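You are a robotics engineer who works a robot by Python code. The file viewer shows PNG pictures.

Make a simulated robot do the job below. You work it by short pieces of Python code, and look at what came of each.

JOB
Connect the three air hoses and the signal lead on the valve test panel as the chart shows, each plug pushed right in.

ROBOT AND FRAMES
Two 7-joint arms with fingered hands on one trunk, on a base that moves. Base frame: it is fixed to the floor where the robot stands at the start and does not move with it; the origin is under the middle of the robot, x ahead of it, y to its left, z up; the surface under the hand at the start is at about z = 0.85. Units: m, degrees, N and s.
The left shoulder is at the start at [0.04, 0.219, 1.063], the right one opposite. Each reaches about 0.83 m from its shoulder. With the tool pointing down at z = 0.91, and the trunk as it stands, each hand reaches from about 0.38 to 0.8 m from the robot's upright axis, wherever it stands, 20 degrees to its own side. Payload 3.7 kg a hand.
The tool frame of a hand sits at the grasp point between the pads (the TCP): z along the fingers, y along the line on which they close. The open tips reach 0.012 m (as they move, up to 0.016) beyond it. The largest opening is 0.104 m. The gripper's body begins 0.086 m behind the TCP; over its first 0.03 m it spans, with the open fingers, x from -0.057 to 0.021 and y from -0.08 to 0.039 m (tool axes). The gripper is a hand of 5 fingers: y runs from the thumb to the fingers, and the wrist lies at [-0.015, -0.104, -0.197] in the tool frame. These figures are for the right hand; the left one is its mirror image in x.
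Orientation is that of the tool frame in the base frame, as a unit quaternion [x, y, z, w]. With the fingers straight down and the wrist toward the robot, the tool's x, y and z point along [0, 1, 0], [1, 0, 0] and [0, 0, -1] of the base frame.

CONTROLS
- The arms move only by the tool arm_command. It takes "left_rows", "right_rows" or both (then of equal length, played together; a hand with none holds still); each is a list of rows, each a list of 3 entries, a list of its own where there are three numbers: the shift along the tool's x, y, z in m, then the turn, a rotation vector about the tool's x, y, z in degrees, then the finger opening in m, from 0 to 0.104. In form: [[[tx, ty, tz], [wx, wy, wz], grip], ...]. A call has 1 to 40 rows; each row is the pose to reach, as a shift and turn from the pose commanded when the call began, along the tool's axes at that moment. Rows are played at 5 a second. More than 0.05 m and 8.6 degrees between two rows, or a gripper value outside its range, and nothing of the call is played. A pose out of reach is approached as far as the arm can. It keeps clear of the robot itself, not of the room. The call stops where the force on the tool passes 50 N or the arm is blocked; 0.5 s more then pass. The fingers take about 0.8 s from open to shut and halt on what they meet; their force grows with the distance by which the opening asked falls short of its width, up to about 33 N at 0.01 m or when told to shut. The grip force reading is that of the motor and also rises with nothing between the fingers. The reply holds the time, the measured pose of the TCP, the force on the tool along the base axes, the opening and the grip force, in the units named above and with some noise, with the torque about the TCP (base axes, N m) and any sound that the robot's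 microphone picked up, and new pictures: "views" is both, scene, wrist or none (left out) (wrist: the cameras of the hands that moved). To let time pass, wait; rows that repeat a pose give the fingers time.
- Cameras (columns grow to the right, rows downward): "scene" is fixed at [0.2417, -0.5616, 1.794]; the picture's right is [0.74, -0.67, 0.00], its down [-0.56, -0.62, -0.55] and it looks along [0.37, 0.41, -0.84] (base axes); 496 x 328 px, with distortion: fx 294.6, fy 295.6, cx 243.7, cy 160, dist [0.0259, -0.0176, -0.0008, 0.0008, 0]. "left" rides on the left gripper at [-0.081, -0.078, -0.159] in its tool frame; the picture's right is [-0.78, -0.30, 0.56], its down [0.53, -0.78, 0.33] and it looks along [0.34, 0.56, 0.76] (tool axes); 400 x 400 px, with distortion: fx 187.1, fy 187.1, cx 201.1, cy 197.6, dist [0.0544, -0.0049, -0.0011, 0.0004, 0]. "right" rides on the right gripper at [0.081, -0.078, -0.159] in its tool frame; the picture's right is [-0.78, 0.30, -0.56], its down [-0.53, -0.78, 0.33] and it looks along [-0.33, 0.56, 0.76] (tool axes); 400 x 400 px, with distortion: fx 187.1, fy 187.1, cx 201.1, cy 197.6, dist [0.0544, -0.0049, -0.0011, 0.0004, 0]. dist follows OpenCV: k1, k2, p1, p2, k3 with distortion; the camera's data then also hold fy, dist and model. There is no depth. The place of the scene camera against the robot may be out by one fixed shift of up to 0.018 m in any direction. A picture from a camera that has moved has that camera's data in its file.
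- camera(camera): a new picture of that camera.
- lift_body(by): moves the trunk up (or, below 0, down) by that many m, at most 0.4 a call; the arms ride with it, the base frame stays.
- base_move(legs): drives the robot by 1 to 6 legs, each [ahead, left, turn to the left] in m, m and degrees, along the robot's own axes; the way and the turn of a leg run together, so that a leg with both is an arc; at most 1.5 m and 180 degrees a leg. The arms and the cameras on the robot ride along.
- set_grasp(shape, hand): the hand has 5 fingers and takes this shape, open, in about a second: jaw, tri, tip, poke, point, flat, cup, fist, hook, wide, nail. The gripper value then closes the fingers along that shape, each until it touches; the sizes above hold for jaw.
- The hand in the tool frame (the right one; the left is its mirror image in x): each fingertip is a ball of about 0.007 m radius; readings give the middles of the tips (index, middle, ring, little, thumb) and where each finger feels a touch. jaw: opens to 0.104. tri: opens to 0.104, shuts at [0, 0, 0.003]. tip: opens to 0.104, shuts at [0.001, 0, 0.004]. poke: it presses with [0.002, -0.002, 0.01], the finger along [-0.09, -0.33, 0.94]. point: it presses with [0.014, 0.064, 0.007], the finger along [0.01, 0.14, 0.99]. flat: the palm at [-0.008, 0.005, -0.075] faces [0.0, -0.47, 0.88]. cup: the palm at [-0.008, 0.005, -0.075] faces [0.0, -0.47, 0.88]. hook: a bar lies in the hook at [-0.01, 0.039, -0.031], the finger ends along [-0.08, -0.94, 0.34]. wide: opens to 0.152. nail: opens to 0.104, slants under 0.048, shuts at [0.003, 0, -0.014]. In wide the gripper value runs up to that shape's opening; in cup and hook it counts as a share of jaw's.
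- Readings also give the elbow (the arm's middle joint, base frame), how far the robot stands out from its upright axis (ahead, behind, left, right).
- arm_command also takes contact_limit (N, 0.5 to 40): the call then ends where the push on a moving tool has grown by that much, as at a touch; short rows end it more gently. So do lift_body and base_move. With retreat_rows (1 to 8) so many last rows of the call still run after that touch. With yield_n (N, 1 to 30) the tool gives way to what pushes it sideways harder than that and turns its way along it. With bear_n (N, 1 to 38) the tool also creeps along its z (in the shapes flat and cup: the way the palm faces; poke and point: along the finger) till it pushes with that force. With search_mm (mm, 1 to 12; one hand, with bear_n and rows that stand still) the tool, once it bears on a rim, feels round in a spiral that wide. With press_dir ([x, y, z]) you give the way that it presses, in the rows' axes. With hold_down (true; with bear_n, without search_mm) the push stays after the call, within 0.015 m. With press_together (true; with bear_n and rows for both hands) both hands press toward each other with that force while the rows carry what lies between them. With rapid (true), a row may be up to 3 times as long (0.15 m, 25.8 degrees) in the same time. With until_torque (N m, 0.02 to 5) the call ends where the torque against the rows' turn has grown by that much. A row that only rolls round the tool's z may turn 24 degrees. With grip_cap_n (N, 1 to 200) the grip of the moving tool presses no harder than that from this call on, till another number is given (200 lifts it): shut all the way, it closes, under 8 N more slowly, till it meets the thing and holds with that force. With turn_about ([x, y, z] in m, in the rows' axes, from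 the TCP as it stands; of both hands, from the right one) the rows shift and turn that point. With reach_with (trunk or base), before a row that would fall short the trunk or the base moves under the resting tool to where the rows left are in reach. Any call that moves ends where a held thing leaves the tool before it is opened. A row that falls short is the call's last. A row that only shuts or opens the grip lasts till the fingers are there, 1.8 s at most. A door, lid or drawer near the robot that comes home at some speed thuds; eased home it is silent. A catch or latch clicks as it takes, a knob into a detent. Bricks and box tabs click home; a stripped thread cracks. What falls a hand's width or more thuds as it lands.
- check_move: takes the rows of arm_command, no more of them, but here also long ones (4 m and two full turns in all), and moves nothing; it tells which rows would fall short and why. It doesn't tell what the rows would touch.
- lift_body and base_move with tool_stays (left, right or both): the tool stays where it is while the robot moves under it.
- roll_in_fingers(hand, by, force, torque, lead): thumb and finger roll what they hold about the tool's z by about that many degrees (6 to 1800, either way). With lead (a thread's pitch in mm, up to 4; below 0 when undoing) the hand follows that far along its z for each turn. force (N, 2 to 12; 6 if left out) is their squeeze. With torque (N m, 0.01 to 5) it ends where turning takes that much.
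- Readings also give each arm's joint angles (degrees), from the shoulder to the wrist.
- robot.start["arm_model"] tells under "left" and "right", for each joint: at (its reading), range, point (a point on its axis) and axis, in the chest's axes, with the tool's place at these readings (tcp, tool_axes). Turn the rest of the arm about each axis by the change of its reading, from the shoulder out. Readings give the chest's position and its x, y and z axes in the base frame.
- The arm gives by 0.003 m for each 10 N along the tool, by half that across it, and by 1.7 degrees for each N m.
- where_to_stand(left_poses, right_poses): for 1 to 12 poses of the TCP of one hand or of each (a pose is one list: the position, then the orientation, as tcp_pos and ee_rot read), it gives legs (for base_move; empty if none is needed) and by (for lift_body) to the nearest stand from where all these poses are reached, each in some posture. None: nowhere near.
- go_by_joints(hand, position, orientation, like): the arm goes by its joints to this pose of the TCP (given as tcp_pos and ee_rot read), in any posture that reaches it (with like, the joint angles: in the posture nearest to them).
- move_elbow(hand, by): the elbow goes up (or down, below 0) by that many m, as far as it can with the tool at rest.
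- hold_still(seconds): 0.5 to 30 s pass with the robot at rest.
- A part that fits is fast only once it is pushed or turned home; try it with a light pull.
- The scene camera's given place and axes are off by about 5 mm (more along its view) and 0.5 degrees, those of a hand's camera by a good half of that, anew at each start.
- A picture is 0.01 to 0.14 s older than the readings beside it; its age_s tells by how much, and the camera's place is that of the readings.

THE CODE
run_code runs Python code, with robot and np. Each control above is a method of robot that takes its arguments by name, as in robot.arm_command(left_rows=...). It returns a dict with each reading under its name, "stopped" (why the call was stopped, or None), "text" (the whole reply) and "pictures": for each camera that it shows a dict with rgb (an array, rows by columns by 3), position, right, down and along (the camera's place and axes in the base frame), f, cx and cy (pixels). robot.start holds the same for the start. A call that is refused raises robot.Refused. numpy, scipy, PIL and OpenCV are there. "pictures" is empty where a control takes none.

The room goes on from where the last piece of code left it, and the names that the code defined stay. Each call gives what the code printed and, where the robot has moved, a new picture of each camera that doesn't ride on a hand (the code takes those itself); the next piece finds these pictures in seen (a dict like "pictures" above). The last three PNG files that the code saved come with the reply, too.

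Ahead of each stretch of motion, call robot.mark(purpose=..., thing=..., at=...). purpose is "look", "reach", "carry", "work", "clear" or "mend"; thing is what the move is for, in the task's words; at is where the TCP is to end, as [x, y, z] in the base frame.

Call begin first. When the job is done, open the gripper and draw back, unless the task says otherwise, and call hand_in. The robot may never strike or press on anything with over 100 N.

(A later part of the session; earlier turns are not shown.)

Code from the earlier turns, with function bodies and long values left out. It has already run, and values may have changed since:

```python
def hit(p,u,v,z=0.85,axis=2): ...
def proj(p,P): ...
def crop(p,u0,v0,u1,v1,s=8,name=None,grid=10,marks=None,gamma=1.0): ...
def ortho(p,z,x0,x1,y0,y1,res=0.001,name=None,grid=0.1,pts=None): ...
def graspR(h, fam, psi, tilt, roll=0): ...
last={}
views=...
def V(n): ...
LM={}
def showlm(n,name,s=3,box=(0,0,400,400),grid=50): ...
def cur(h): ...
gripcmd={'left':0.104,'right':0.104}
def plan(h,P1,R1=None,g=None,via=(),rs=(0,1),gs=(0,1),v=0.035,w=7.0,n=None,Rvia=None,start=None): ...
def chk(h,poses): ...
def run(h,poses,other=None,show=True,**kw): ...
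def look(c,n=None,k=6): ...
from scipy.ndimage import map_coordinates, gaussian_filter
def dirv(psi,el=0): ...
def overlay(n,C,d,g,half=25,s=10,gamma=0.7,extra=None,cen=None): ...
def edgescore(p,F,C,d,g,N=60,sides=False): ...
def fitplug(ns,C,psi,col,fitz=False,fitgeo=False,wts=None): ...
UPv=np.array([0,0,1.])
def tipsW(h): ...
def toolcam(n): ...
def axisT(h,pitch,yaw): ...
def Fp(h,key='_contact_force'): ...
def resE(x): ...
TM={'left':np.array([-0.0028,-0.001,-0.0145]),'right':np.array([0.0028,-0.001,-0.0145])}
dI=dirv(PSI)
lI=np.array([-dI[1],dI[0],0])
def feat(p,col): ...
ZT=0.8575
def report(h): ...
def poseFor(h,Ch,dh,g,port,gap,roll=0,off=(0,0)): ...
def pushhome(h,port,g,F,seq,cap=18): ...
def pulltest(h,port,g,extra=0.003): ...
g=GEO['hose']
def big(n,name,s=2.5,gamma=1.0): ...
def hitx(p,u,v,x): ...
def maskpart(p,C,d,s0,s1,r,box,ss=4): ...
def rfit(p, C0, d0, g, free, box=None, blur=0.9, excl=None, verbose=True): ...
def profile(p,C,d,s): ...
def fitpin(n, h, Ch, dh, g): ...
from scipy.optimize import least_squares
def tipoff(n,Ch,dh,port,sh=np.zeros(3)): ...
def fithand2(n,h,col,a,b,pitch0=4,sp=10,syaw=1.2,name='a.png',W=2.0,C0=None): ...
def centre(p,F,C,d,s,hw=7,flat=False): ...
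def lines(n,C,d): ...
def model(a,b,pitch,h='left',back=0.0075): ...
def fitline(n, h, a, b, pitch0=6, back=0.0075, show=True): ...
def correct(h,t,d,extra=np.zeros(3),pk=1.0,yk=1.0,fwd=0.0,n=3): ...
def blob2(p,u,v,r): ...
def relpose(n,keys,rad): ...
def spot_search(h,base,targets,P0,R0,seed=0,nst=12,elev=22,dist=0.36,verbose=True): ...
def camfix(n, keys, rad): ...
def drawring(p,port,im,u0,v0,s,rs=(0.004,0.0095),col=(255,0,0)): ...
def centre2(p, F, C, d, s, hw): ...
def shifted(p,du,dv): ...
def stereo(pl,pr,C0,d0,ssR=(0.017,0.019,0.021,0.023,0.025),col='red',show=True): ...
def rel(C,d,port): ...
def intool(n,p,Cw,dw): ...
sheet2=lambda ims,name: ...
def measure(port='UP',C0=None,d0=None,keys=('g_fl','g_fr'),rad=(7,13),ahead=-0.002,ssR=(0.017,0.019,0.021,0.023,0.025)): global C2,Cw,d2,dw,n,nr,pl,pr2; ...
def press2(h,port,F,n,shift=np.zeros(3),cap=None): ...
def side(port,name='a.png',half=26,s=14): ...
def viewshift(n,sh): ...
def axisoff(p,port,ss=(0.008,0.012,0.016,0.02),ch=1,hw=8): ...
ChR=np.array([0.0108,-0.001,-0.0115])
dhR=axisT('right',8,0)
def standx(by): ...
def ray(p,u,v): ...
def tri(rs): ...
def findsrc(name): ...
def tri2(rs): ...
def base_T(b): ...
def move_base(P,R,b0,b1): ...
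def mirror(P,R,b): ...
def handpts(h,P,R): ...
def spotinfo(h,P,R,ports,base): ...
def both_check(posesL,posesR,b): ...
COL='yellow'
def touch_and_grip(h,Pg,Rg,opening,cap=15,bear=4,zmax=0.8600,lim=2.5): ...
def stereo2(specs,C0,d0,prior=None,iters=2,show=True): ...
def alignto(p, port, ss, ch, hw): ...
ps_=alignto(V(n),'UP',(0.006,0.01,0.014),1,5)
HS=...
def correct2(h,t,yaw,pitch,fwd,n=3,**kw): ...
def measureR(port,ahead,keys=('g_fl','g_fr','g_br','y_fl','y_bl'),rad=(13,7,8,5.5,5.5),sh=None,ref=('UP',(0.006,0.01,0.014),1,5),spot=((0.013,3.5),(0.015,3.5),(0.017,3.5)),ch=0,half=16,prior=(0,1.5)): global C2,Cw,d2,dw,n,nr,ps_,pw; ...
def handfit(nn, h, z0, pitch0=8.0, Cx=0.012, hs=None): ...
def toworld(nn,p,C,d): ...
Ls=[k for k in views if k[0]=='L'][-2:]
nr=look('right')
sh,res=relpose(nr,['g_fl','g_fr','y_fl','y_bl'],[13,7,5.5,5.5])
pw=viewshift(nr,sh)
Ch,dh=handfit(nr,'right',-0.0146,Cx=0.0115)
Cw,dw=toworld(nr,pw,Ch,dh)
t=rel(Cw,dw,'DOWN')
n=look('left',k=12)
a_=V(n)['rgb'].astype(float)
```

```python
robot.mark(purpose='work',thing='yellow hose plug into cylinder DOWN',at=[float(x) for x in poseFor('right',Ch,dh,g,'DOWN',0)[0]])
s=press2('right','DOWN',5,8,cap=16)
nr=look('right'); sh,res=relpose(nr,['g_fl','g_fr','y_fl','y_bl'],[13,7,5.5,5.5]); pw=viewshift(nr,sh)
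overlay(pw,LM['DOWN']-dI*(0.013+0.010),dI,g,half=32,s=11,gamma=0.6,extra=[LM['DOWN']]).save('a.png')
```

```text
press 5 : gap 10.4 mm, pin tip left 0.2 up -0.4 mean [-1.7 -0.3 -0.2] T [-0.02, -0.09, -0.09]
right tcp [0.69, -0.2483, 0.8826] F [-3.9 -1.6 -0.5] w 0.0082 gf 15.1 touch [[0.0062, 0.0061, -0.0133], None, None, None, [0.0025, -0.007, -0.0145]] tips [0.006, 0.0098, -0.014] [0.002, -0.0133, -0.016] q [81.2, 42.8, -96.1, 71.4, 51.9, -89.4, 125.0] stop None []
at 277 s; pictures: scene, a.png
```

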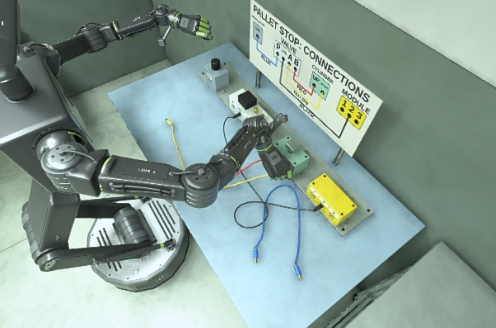

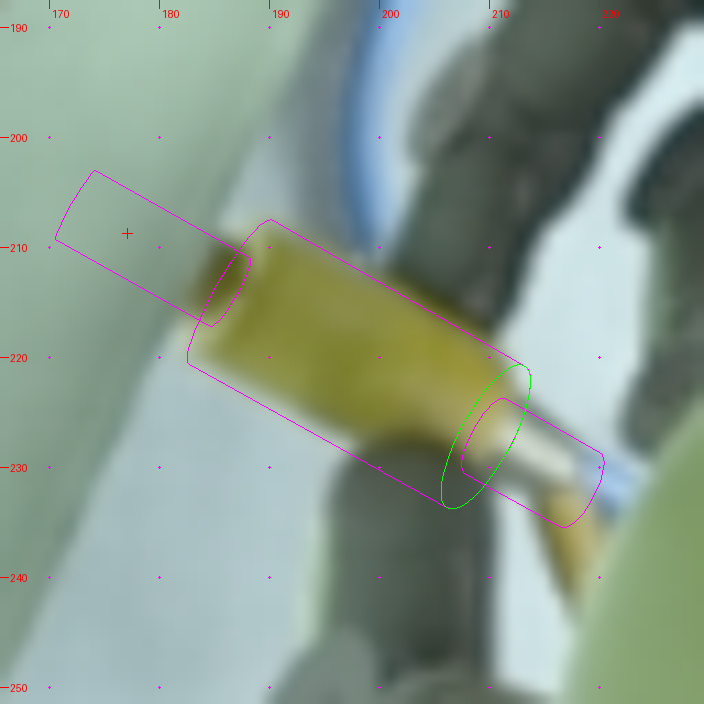

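```python
s=press2('right','DOWN',12,12,shift=-lI*0.0005,cap=18); print(s)
if not s and -Fp('right')[0]<14:
    s=pushhome('right','DOWN',g,17,[(0,-0.4),(0,-0.8),(0,-1.2),(0,-1.2),(0,-1.2),(0,-1.2)],cap=18); print(s)
nr=look('right'); sh,res=relpose(nr,['g_fl','g_fr','y_fl','y_bl'],[13,7,5.5,5.5]); pw=viewshift(nr,sh); print(sh,res)
overlay(pw,LM['DOWN']-dI*0.013,dI,g,half=32,s=11,gamma=0.6,extra=[LM['DOWN']]).save('a.png')
```

```text
press 12 : gap 5.8 mm, pin tip left -0.0 up 0.9 mean [-8.9  0.5  0.7] T [-0.03, -0.16, 0.01]
right tcp [0.6945, -0.2491, 0.884] F [-13.5   1.    1.1] w 0.008 gf 18.4 touch [[0.0034, 0.0063, -0.0137], None, None, None, [0.0022, -0.0077, -0.0151]] tips [0.0021, 0.0102, -0.0141] [0.0004, -0.0118, -0.016] q [81.1, 41.5, -95.9, 68.9, 51.9, -88.8, 123.9] stop None []
False
push 17 : gap 0.2 mm, pin tip left 0.0 up -1.1 mean [-11.6   0.6   1.3] T [-0.02, -0.14, 0.01]
right tcp [0.7002, -0.2493, 0.882] F [-8.6  0.7  1.4] w 0.0075 gf 18.4 touch [[0.0042, 0.0044, -0.015], None, None, None, [0.0015, -0.0087, -0.0163]] tips [0.0037, 0.0091, -0.0145] [0.0031, -0.0114, -0.0168] q [81.0, 40.4, -95.6, 66.8, 52.0, -89.1, 123.9] stop None []
False
[-0.0013  0.0008  0.0001] [-0.13  0.04 -0.2  -0.64  0.21  0.28  0.16  0.25]
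at 282 s; pictures: scene, a.png
```

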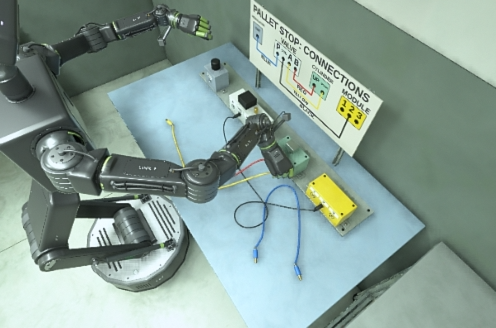

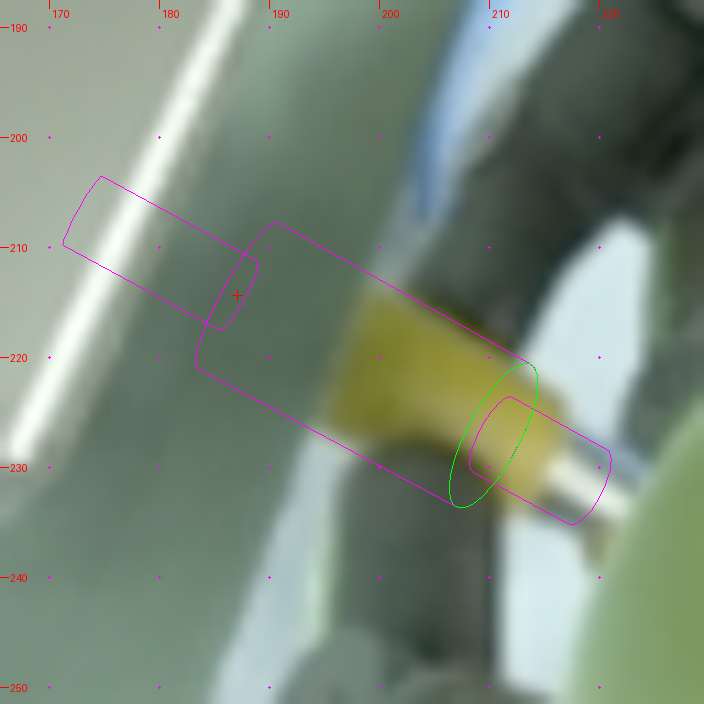

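```python
P,R=cur('right'); F=max(-Fp('right')[0],0); s0=F*0.0006
robot.mark(purpose='mend',thing='yellow hose plug in DOWN: regrip behind its shoulder',at=[float(x) for x in P-dI*0.015])
rows=[(P-dI*s0*0.6,R,0.0),(P-dI*s0,R,0.0),(P-dI*s0,R,0.0175),(P-dI*(s0+0.006),R,0.0175),(P-dI*(s0+0.013),R,0.0175),(P-dI*(s0+0.013),R,0.0175)]
r=run('right',rows,show=False); report('right')
nr=look('right'); sh,res=relpose(nr,['g_fl','g_fr','y_fl','y_bl'],[13,7,5.5,5.5]); pw=viewshift(nr,sh); print(sh,res)
def seatfit(p,port,gap0=0.002,col=None):
    F=gaussian_filter(feat(p,col or COL),0.4); gs=np.arange(-0.003,0.012,0.00025)
    sc=[edgescore(p,F,LM[port]-dI*(0.013+x),dI,g,N=120) for x in gs]; return gs[int(np.argmax(sc))]
gp=seatfit(pw,'DOWN'); print('gap',gp)
tw=tipsW('right'); print('tips rel port: fwd,left,up',[np.round([(t_-LM['DOWN']-sh*0)@dI*1e3,(t_-LM['DOWN'])@lI*1e3,(t_-LM['DOWN'])[2]*1e3],1) for t_ in tw])
overlay(pw,LM['DOWN']-dI*(0.013+gp),dI,g,half=36,s=11,gamma=0.6,extra=[LM['DOWN']]).save('a.png')
```

```text
right tcp [0.6845, -0.2473, 0.8843] F [-0.4 -0.1  0.3] w 0.0179 gf 0.2 touch None tips [0.0025, 0.0152, -0.0133] [0.0025, -0.0175, -0.0147] q [80.8, 43.6, -95.3, 73.1, 51.6, -90.8, 126.2] stop None []
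[-0.0017  0.001   0.0009] [-0.23 -0.2  -0.04  0.01  0.18  0.19  0.08  0.04]
gap 0.006000000000000008
tips rel port: fwd,left,up [array([-37.5, -15.7,  -1.4]), array([-38. ,  17. ,   0.1])]
at 284 s; pictures: scene, a.png
```

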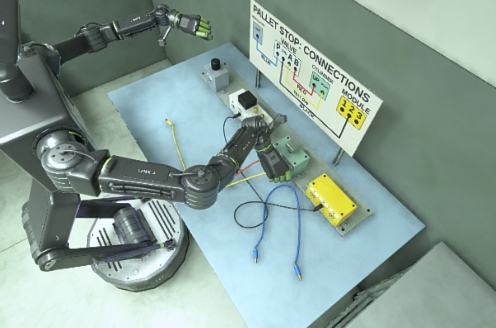

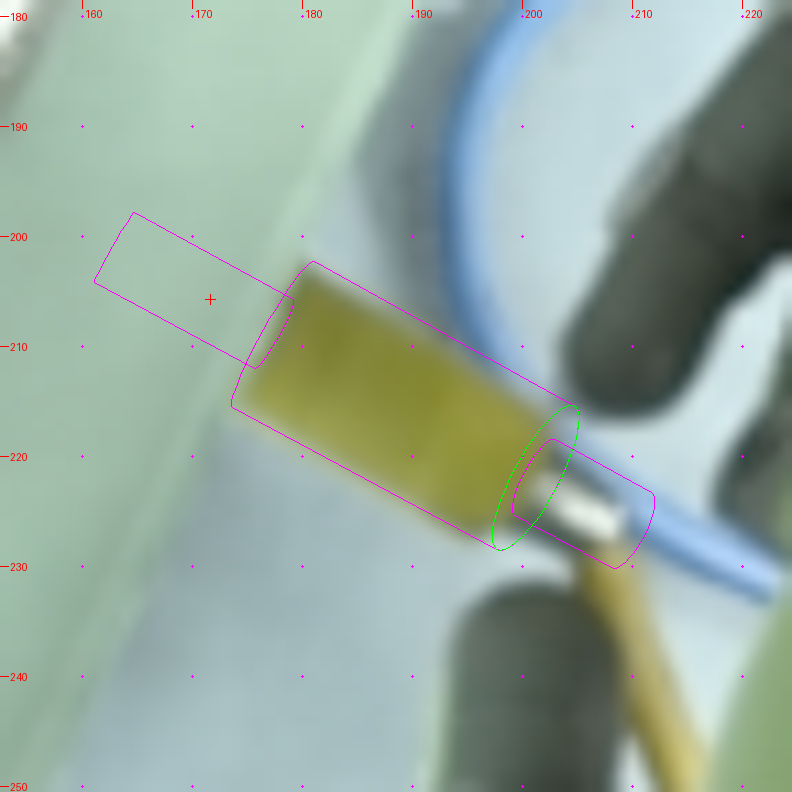

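```python
P,R=cur('right'); P1=P-dI*0.0008+UPv*0.0008
robot.mark(purpose='work',thing='yellow hose plug into cylinder DOWN, press home',at=[float(x) for x in P1+dI*0.008])
r=run('right',[(P1,R,0.0)]*3,grip_cap_n=15,show=False); report('right')
Ch=np.array([0.0025+0.0185,-0.001,-0.0148+0.0185*0.14]); dh=axisT('right',8,0)
s=press2('right','DOWN',19,10,cap=17); print(s)
nr=look('right'); sh,res=relpose(nr,['g_fl','g_fr','y_fl','y_bl'],[13,7,5.5,5.5]); pw=viewshift(nr,sh); gp=seatfit(pw,'DOWN'); print('gap',gp,sh,res)
overlay(pw,LM['DOWN']-dI*0.013,dI,g,half=36,s=11,gamma=0.6,extra=[LM['DOWN']]).save('a.png')
```

```text
right tcp [0.6829, -0.2475, 0.8826] F [ 0.2 -0.8  0.1] w 0.006 gf 7.7 touch [[0.0041, 0.0026, -0.0146], None, None, None, [0.004, -0.005, -0.015]] tips [0.0039, 0.0077, -0.0142] [0.003, -0.0122, -0.0171] q [80.8, 43.8, -95.3, 73.4, 51.6, -91.0, 126.4] stop None []
press 19 : gap 2.8 mm, pin tip left -1.3 up -2.4 mean [-14.7  -0.    0.2] T [0.0, -0.27, -0.13]
right tcp [0.6876, -0.2496, 0.8819] F [-19.2  -0.4   1.1] w 0.0035 gf 17.1 touch [[0.0048, 0.0042, -0.0144], None, None, None, [0.0014, -0.0047, -0.0158]] tips [0.0032, 0.0073, -0.0133] [-0.0004, -0.0104, -0.0165] q [80.5, 42.0, -95.0, 69.7, 51.6, -90.4, 124.9] stop None []
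False
gap 0.008750000000000011 [-0.0012  0.0005 -0.    ] [-0.29 -0.13  0.02 -0.07  0.32  0.13  0.12  0.08]
at 287 s; pictures: scene, a.png
```

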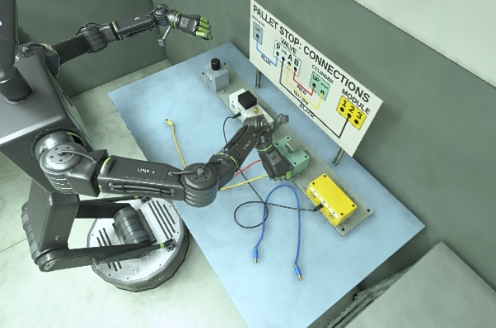

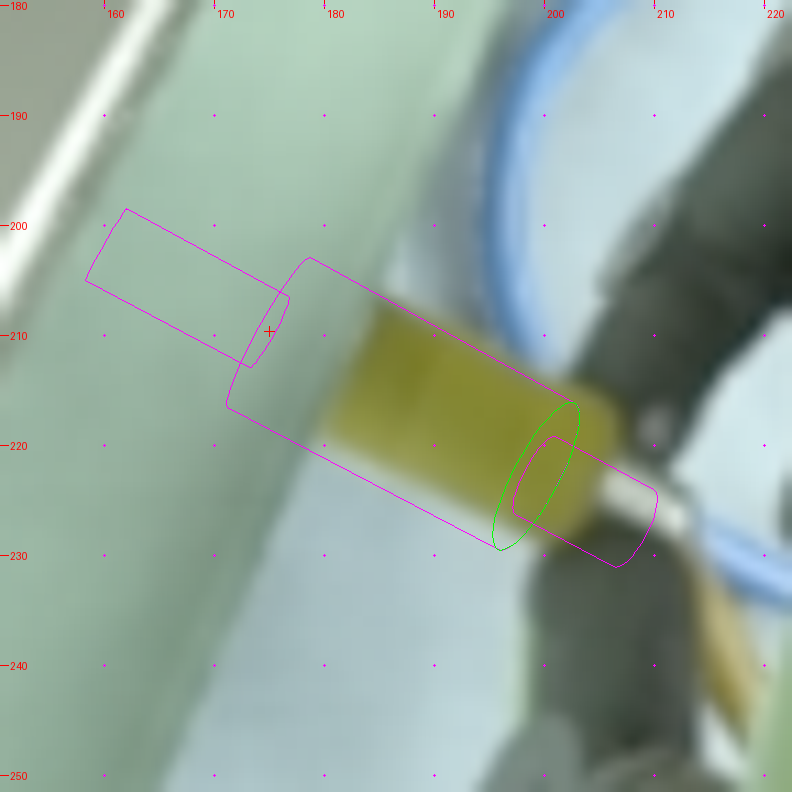

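```python
def moment(h,port,sh=np.zeros(3)):
    P,R=cur(h); F=np.array(last[h+'_ft_force'] if h+'_ft_force' in last else Fp(h)); F=Fp(h); Fw=F[0]*dI+F[1]*lI+F[2]*UPv
    M=np.array(last[h+'_ft_torque'])+np.cross(P-(LM[port]+sh+dI*0.004),Fw); print('moment at the bore: pitch %.3f (>0: raise) yaw %.3f (<0: go left)'%(M@lI,M[2])); return M@lI,M[2]
moment('right','DOWN',sh)
s=pushhome('right','DOWN',g,18,[(0.8,-1),(1.6,-2),(2.4,-3),(2.8,-3.5),(2.8,-3.5),(2.8,-3.5),(2.8,-3.5),(2.8,-3.5)],cap=17); print(s); moment('right','DOWN',sh)
nr=look('right'); sh,res=relpose(nr,['g_fl','g_fr','y_fl','y_bl'],[13,7,5.5,5.5]); pw=viewshift(nr,sh); print(sh,res)
overlay(pw,LM['DOWN']-dI*0.013,dI,g,half=36,s=11,gamma=0.6,extra=[LM['DOWN']]).save('a.png')
```

```text
moment at the bore: pitch 0.105 (>0: raise) yaw -0.167 (<0: go left)
push 18 : gap -1.1 mm, pin tip left -2.8 up -3.0 mean [-13.8  -0.5  -1. ] T [-0.05, -0.24, -0.1]
right tcp [0.691, -0.2484, 0.8835] F [-17.5  -0.7  -0.7] w 0.003 gf 16.8 touch [[0.0048, 0.0041, -0.0149], None, None, None, [-0.0004, -0.0056, -0.0155]] tips [0.0032, 0.0073, -0.0133] [0.0, -0.0098, -0.0157] q [80.6, 38.2, -94.2, 63.2, 53.6, -93.1, 123.6] stop None ['heard: snap']
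True
moment at the bore: pitch 0.005 (>0: raise) yaw -0.094 (<0: go left)
[-0.0014  0.0009  0.0001] [-0.2  -0.03  0.09 -0.31  0.12  0.08  0.01  0.17]
at 289 s; pictures: scene, a.png
```

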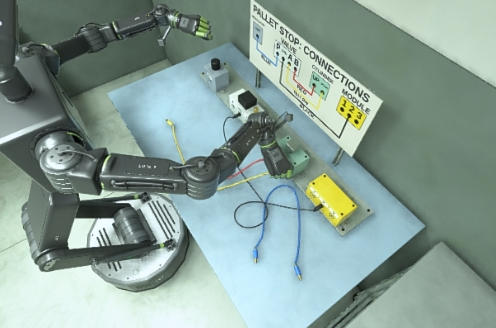

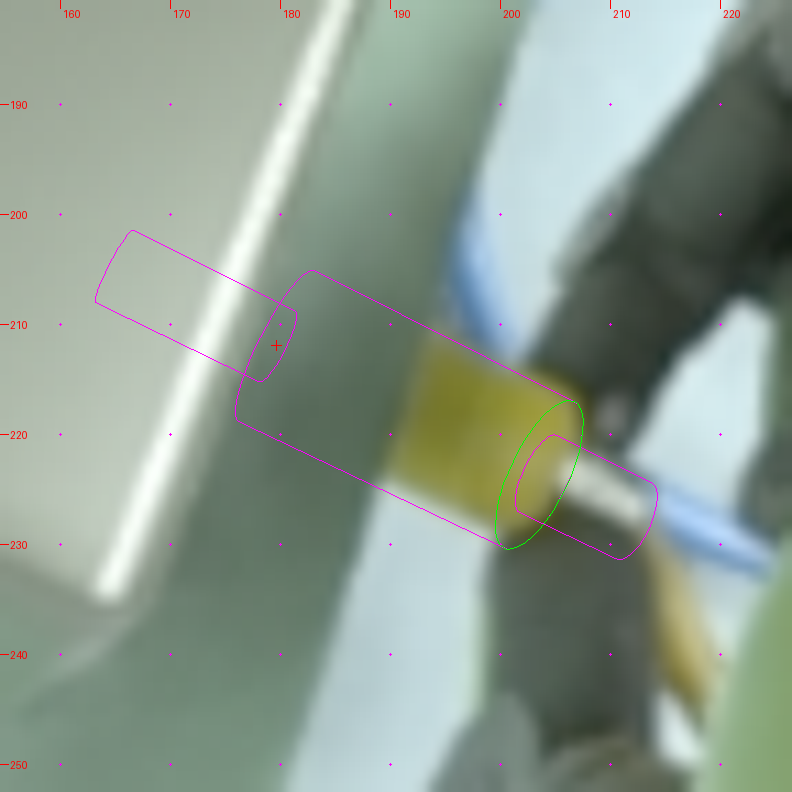

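```python
pulltest('right','DOWN',g,extra=0.002)
nr=look('right'); sh,res=relpose(nr,['g_fl','g_fr','y_fl','y_bl'],[13,7,5.5,5.5]); pw=viewshift(nr,sh)
im1=overlay(pw,LM['DOWN']-dI*0.013,dI,g,half=36,s=9,gamma=0.6,extra=[LM['DOWN']])
ns=look('scene',k=12); C0=hit(V(ns),508/3,367/3,0.857); b=fitplug([ns],C0,85,'yellow'); print(C0,b[0],b[1],b[3])
sheet2([im1,overlay(ns,b[0],dirv(b[1]),g,half=12,s=27)],'a.png')
ortho(V(ns),0.855,0.35,0.85,-0.35,0.45,0.001,'b.png',0.05)
```

```text
pull: moved back 1.9 mm F [ 5.8 -1.5 -1.5] mean [ 4.8 -1.5 -2. ]
right tcp [0.6893, -0.2471, 0.8855] F [ 5.8 -1.5 -1.5] w 0.003 gf 17.0 touch [[0.0039, 0.0028, -0.0156], None, None, None, [0.0025, -0.0049, -0.0167]] tips [0.0032, 0.0073, -0.0133] [0.0019, -0.0104, -0.0162] q [80.7, 40.2, -93.8, 67.1, 53.3, -93.9, 124.9] stop None []
[0.5414 0.239  0.857 ] [0.5421 0.2455 0.857 ] 98.63926085647667 8.722312446511253
at 290 s; pictures: scene, a.png, b.png
```

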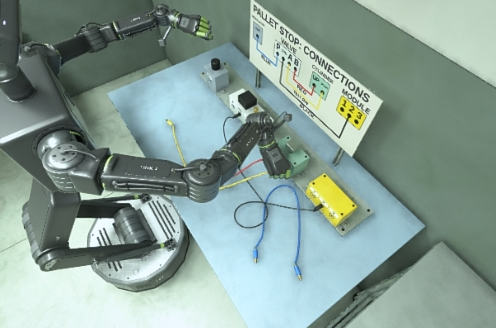

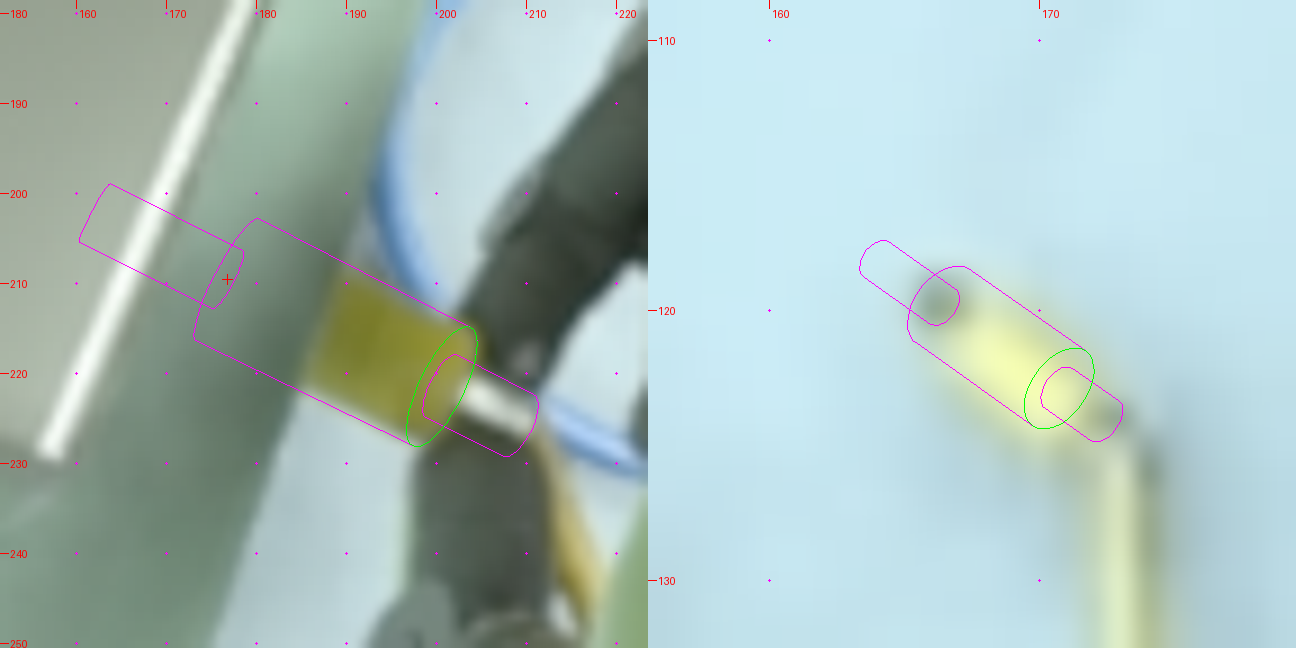

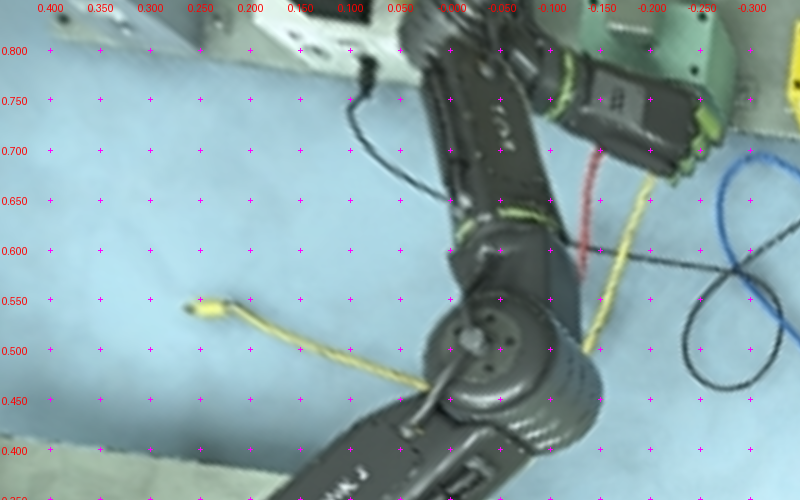

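```python
c=np.array([0.542,0.241,0.857]); psi=96
Rg=graspR('right','I',psi,9); Pg=np.array([c[0],c[1],ZT])-0.0065*dirv(psi)-Rg@TM['right']
P,R=cur('right'); P1=P+dI*0.002; gripcmd['right']=0.02
Pa=Pg+UPv*0.025
poses=[(P1,R,0.02)]+plan('right',Pa,Rg,0.025,via=[P+UPv*0.10-dI*0.02,np.array([0.60,-0.1,0.98]),Pa+UPv*0.09],v=0.034,w=7,rs=(0.12,0.92),gs=(0.2,0.6),start=(P1,R))
r=chk('right',poses+[(Pg,Rg,0.025)]); print(np.round(np.array([p_[0] for p_ in poses])[:8],3))
if 'every row' in r['text']:
    robot.mark(purpose='reach',thing='yellow hose, second plug',at=[float(x) for x in Pg])
    r=run('right',poses,show=False); report('right')
    nr=look('right'); b=fitplug([nr],c,psi,'yellow'); P,R=cur('right'); print(b[0],b[1],b[3],'in tool',R.T@(b[0]-P),tipsW('right'))
    overlay(nr,b[0],dirv(b[1]),g,half=50,s=8,extra=tipsW('right')).save('a.png'); big(nr,'b.png',2)
    ns=look('scene',k=8); big(ns,'c.png',3)
```

```text
22 rows: every row is in reach
right fingertips at the last pose, as now bent (base frame): [[0.546, 0.238, 0.857], [0.538, 0.218, 0.898], [0.539, 0.2, 0.904], [0.538, 0.187, 0.907], [0.529, 0.234, 0.858]]
[[ 0.691 -0.247  0.886]
 [ 0.688 -0.246  0.897]
 [ 0.68  -0.238  0.919]
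 [ 0.667 -0.217  0.939]
 [ 0.656 -0.193  0.95 ]
 [ 0.646 -0.168  0.957]
 [ 0.637 -0.142  0.961]
 [ 0.628 -0.115  0.963]]
right tcp [0.54, 0.2359, 0.8675] F [ 0.2  0.3 -0.2] w 0.0241 gf 0.0 touch None tips [0.0022, 0.02, -0.0138] [0.0019, -0.021, -0.0145] q [77.3, 17.4, -104.5, 119.8, 31.5, -76.6, 102.6] stop None []
[0.5409 0.2333 0.857 ] 92.06966904171043 42.71834302178602 in tool [-0.0043  0.0006  0.01  ] [array([0.5599, 0.238 , 0.8815]), array([0.5191, 0.2333, 0.8821])]
at 295 s; pictures: scene, a.png, b.png, c.png
```

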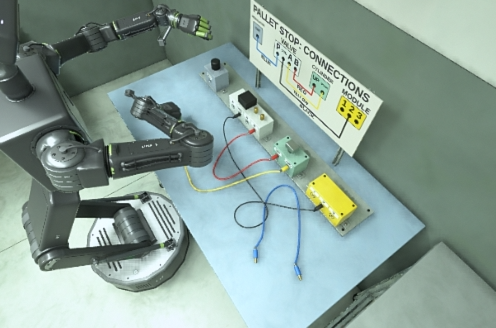

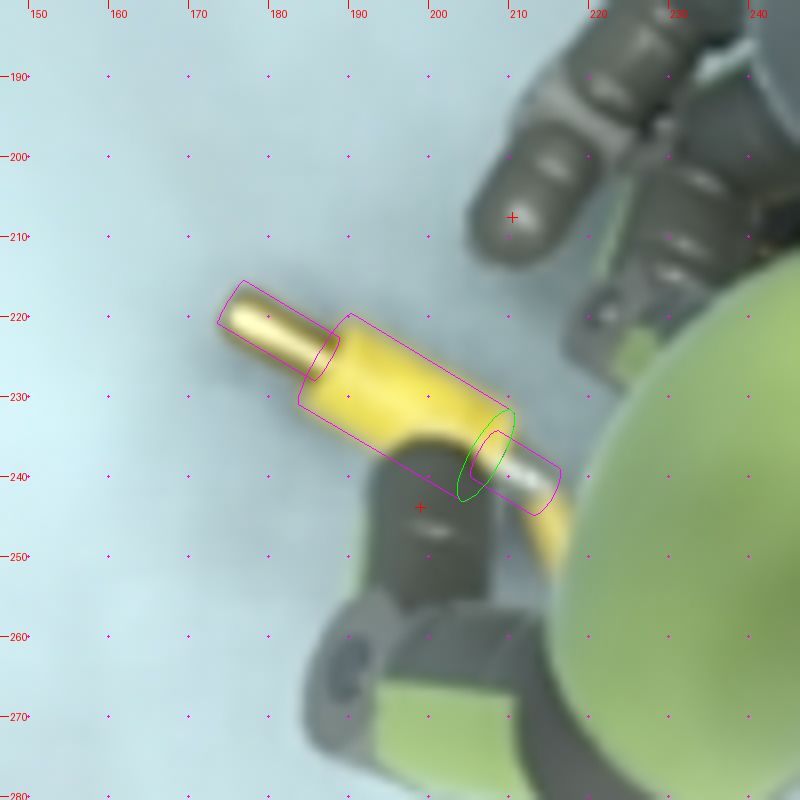

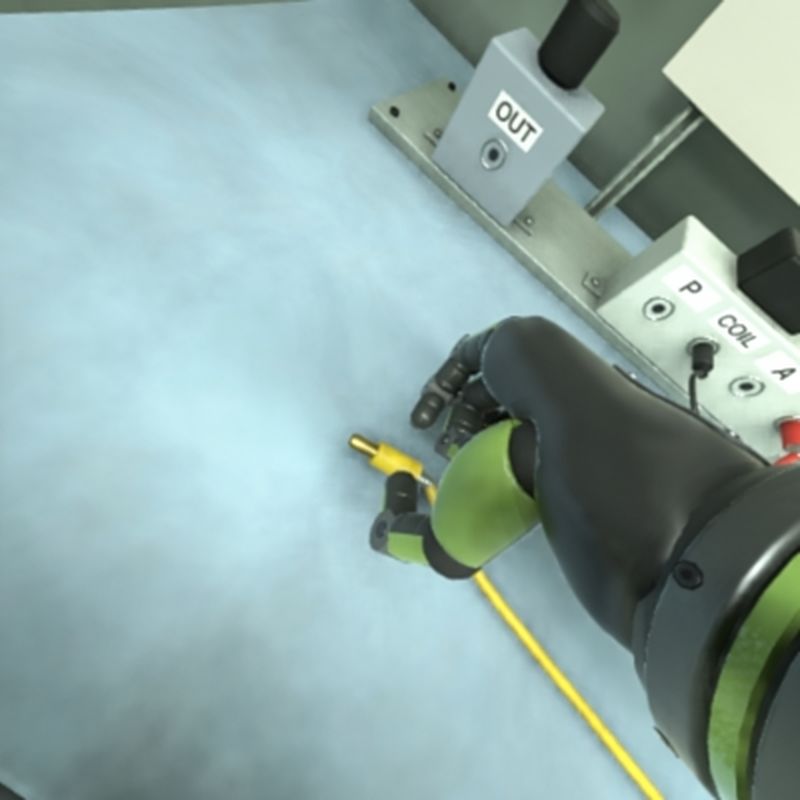

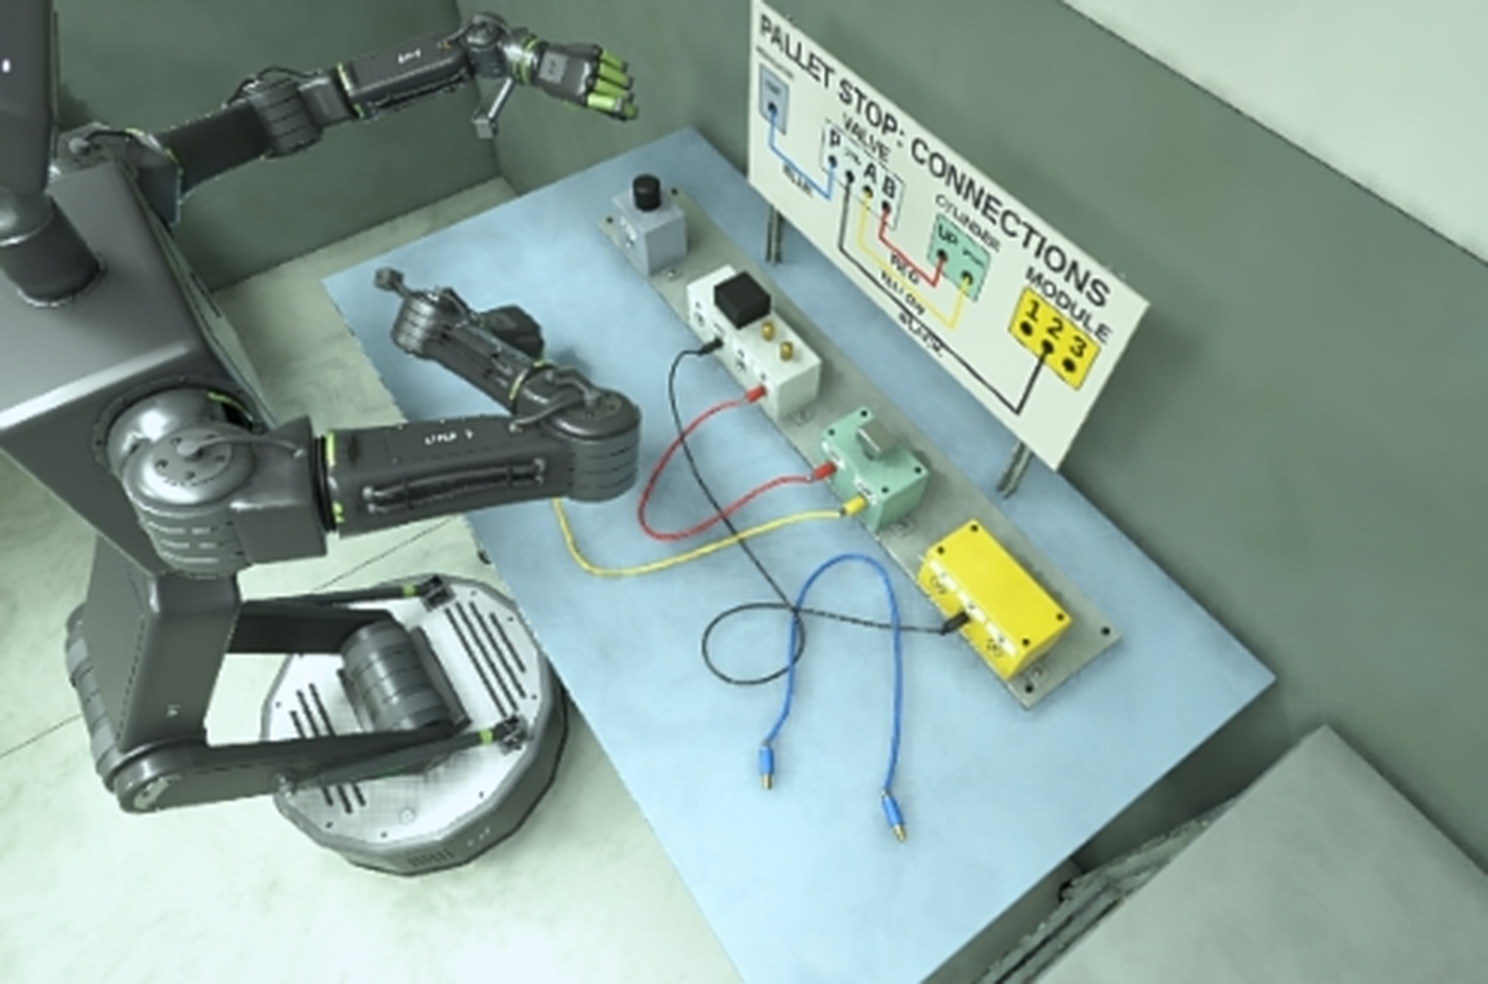

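```python
vOUT2=nr
c=b[0].copy(); psi=93
Rg=graspR('right','I',psi,9); Pg=np.array([c[0],c[1],ZT])-0.006*dirv(92)-Rg@TM['right']
run('right',plan('right',Pg+UPv*0.012,Rg,0.025,v=0.012,n=2),show=False)
ok=touch_and_grip('right',Pg,Rg,0.025,lim=3.5); print(ok); report('right')
if ok:
    robot.mark(purpose='carry',thing='yellow hose, plug for valve A',at=[float(x) for x in poseFor('right',ChR,dhR,g,'A',0.0)[0]])
    P,R=cur('right')
    r=run('right',[(P+[0,0,z],R,0.0) for z in [0.004,0.011,0.02,0.031]],show=False); report('right')
nr=look('right'); Ch,dh=handfit(nr,'right',-0.0146,Cx=0.0115); overlay(toolcam(nr),Ch,dh,g,half=32,s=11,gamma=0.6).save('a.png')
```

```text
stopped tips [array([0.5617, 0.2293, 0.8569]), array([0.5207, 0.2268, 0.8577])] touch [[0.0013, 0.0198, -0.0076], None, None, None, None] F [0.4 0.5 0.8]
shut w 0.0076 gf 14.9 touch [[0.0034, 0.0055, -0.0151], None, None, None, [0.0033, -0.0081, -0.0153]] tips [0.0035, 0.01, -0.0147] [0.0028, -0.013, -0.0165]
True
right tcp [0.5417, 0.23, 0.843] F [0.1 0.5 2.9] w 0.0076 gf 14.9 touch [[0.0034, 0.0055, -0.0151], None, None, None, [0.0033, -0.0081, -0.0153]] tips [0.0035, 0.01, -0.0147] [0.0028, -0.013, -0.0165] q [73.7, 17.8, -105.7, 117.7, 27.6, -76.7, 104.6] stop None []
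right tcp [0.5392, 0.2274, 0.8709] F [-0.3 -0.1 -0.7] w 0.0077 gf 14.8 touch [[0.0045, 0.0055, -0.0131], None, None, None, [0.0029, -0.0077, -0.0152]] tips [0.0035, 0.01, -0.0147] [0.0028, -0.013, -0.0165] q [76.2, 18.5, -102.7, 120.8, 31.6, -79.4, 103.5] stop None []
handfit n 6 C [ 0.0115 -0.0014 -0.0146] yaw -1.2 res [-0.01  0.01 -0.03  0.06 -0.01 -0.02]
at 302 s; pictures: scene, a.png
```

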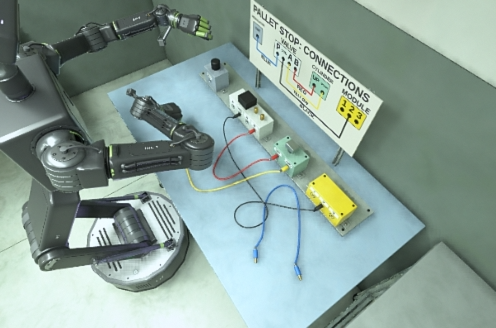

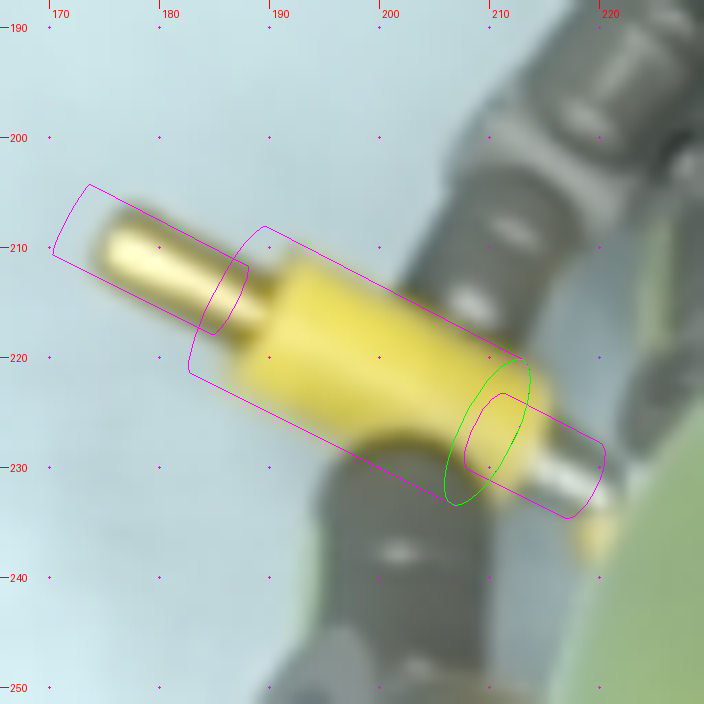

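```python
Ch,dh=handfit(nr,'right',-0.0148,Cx=0.008); dh=axisT('right',8,0.5); Ch=Ch+[0,0.0003,0]
Pp,Rp=poseFor('right',Ch,dh,g,'A',0.022,roll=4)
P,R=cur('right')
poses=plan('right',Pp,Rp,0.0,via=[P+[0.03,0.0,0.06],np.array([0.62,0.08,0.945]),Pp-dI*0.06+UPv*0.02],v=0.024,w=5.5,rs=(0.0,0.85))
poses+=[poses[-1]]
r=chk('right',poses); print(np.round(np.array([p_[0] for p_ in poses])[::2],3))
if 'every row' in r['text']:
    r=run('right',poses,show=False); report('right')
    nr=look('right'); showlm(nr,'a.png'); n=look('left',k=12); crop(V(n),310,55,370,115,13,'b.png',grid=10,gamma=0.8,marks=proj(V(n),np.array([LM['A'],LM['B'],LM['COIL']])))
```

```text
handfit n 8 C [ 0.008  -0.0012 -0.0148] yaw -1.1 res [ 0.08 -0.02 -0.11 -0.02 -0.01 -0.04  0.06  0.05]
23 rows: every row is in reach
right fingertips at the last pose, as now bent (base frame): [[0.72, -0.003, 0.9], [0.704, 0.014, 0.942], [0.686, 0.019, 0.946], [0.674, 0.021, 0.949], [0.722, 0.02, 0.9]]
[[0.543 0.227 0.878]
 [0.557 0.213 0.898]
 [0.571 0.192 0.911]
 [0.584 0.168 0.918]
 [0.597 0.144 0.922]
 [0.61  0.119 0.923]
 [0.623 0.095 0.922]
 [0.637 0.071 0.918]
 [0.653 0.047 0.912]
 [0.676 0.023 0.901]
 [0.709 0.005 0.886]
 [0.717 0.004 0.884]]
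right tcp [0.7181, 0.0086, 0.8872] F [-0.7 -0.6 -0.6] w 0.0072 gf 15.1 touch [[0.0031, 0.0047, -0.0138], None, None, None, [0.0028, -0.0079, -0.0147]] tips [0.004, 0.0085, -0.0138] [0.003, -0.0121, -0.0149] q [84.1, 8.5, -104.0, 62.8, 61.8, -103.6, 147.0] stop None []
at 307 s; pictures: scene, a.png, b.png
```

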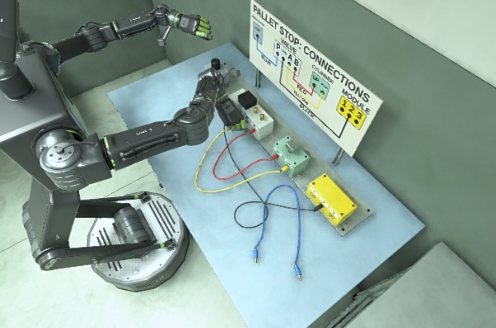

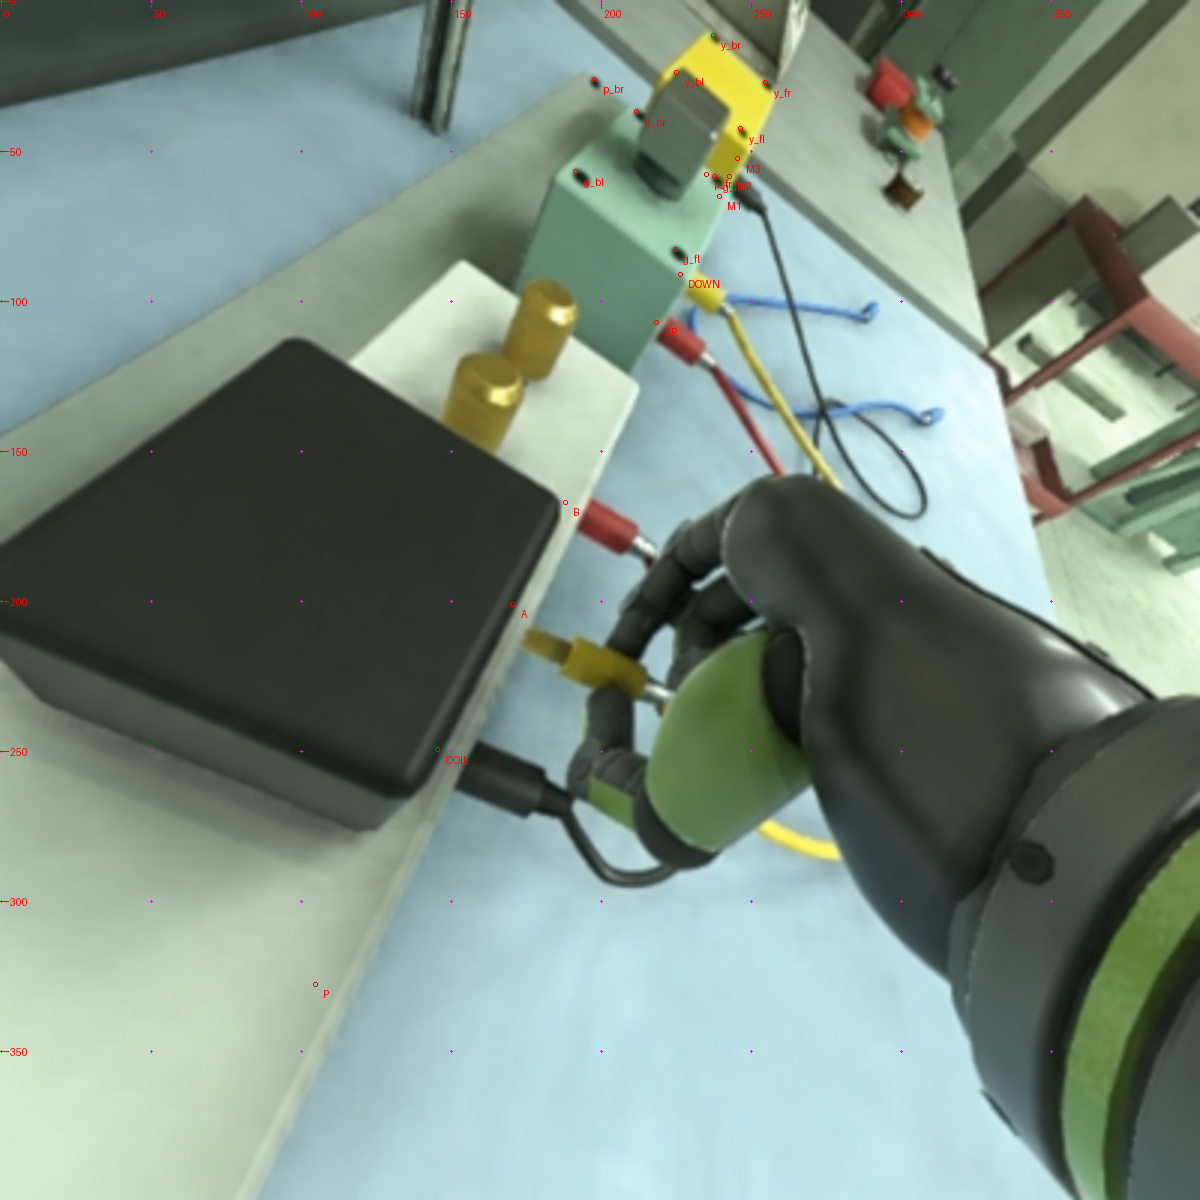

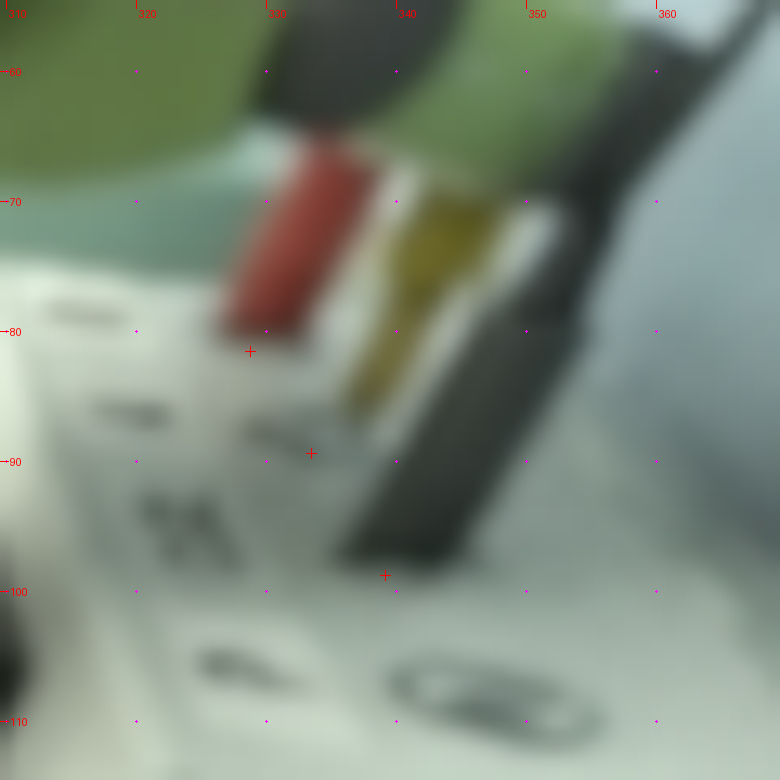

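```python
def shfromplugs(nn,refs,sig=1.5):
    # shift of the world that puts seated plugs on their axes (lateral and vertical only)
    sh=np.zeros(3); p0=V(nn); pts=[]
    for port,ss_,ch,hw,sg in refs:
        for s in ss_:
            p=viewshift(nn,sh); o,w,q=centre(p,p['rgb'][...,ch].astype(float),LM[port],dI,-s,hw); pts.append((port,s,q,sg)); print(port,'%.2f/%.1f'%(o,w),end=' ')
    def f(x):
        sh=(x[0]*lI+x[1]*UPv)*1e-3; o=[]
        for port,s,q,sg in pts:
            L=proj(p0,np.array([LM[port]+sh-dI*(s+0.002),LM[port]+sh-dI*(s-0.002)])); t=(L[1]-L[0])/np.linalg.norm(L[1]-L[0]); o.append((q-L[0])@np.array([t[1],-t[0]])/sg)
        return np.r_[o,x/sig]
    x=least_squares(f,np.zeros(2)).x; print('\nshift left %.1f up %.1f'%tuple(x),np.round(f(x)[:-2],1)); return (x[0]*lI+x[1]*UPv)*1e-3
REFA=[('B',(0.014,0.018,0.022),2,10,0.3),('COIL',(0.015,0.019,0.022),1,11,0.4),('UP',(0.015,0.02),2,7,0.4)]
sh=shfromplugs(nr,REFA)
def alignto2(p,refs):
    o=np.mean([axisoff(p,port,ss=ss,ch=ch,hw=hw) for port,ss,ch,hw in refs]); port=refs[0][0]
    q=proj(p,np.array([LM[port]-dI*0.015,LM[port]-dI*0.014])); t=(q[1]-q[0])/np.linalg.norm(q[1]-q[0]); return shifted(p,*(o*np.array([t[1],-t[0]])))
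pw=viewshift(nr,sh); ps_=alignto2(V(n),[('B',(0.006,0.01,0.014),1,5.5),('COIL',(0.005,0.009,0.013),1,6.5)])
Ch,dh=handfit(nr,'right',-0.0148,Cx=0.008); Cw,dw=toworld(nr,pw,Ch,dh); rel(Cw,dw,'A')
Cw,dw=stereo2([(pw,pw['rgb'][...,2].astype(float),HS,0.15,1.0),(ps_,ps_['rgb'][...,2].astype(float),[(s,3.6,None) for s in (0.017,0.019,0.021,0.023)]+[(0.009,5.5,None)],0.2,9)],Cw,dw,prior=(0,1.5))
t=rel(Cw,dw,'A'); C2,d2=intool(nr,pw,Cw,dw)
sheet2([overlay(pw,Cw,dw,g,half=32,s=11,gamma=0.6,extra=[LM['A']]),overlay(ps_,Cw,dw,g,half=20,s=17,gamma=0.8,extra=[LM['A'],LM['B'],LM['COIL']],cen=proj(ps_,LM['A']-dI*0.012)[0])],'a.png')
```

```text
B 0.06/11.8 B -0.00/11.8 B -0.13/11.7 COIL -0.04/18.1 COIL -0.26/18.1 COIL -0.45/17.9 UP -0.52/11.2 UP 0.32/9.6 
shift left -0.2 up -0.1 [ 0.4  0.2 -0.2  0.5 -0.1 -0.6 -1.3  0.8]
B axis off px [[0.11, 6.25], [0.1, 6.14], [0.03, 6.07]]
COIL axis off px [[0.02, 8.42], [0.04, 8.25], [0.1, 8.22]]
handfit n 8 C [ 0.008  -0.002  -0.0148] yaw -5.0 res [-0.07  0.02  0.08  0.02  0.    0.04 -0.06 -0.03]
tip: ahead -7.5 left 8.9 up 1.0; axis yaw 6.0 pitch up -0.1
s-18:-0.05/8.5 s-16:0.03/8.9 s5:0.08/14.0 s9:0.03/14.0 s16:0.01/8.0 s19:0.04/8.0 s22:-0.09/7.9 s24:-0.04/7.5 s17:-0.00/4.0 s19:0.04/3.9 s21:0.07/3.8 s23:0.09/3.7 s9:0.07/6.7 
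res [-0.5  0.1  0.5  0.2  0.1  0.3 -0.5 -0.2 -0.3 -0.1  0.   0.2  0.1]
tip: ahead -7.5 left 8.5 up 0.4; axis yaw 6.0 pitch up -0.0
in hand C [ 0.0079 -0.0017 -0.0141] pitch 7.9 yaw -5.0 tip [ 0.0355 -0.0041 -0.0103]
at 307 s; pictures: a.png
```

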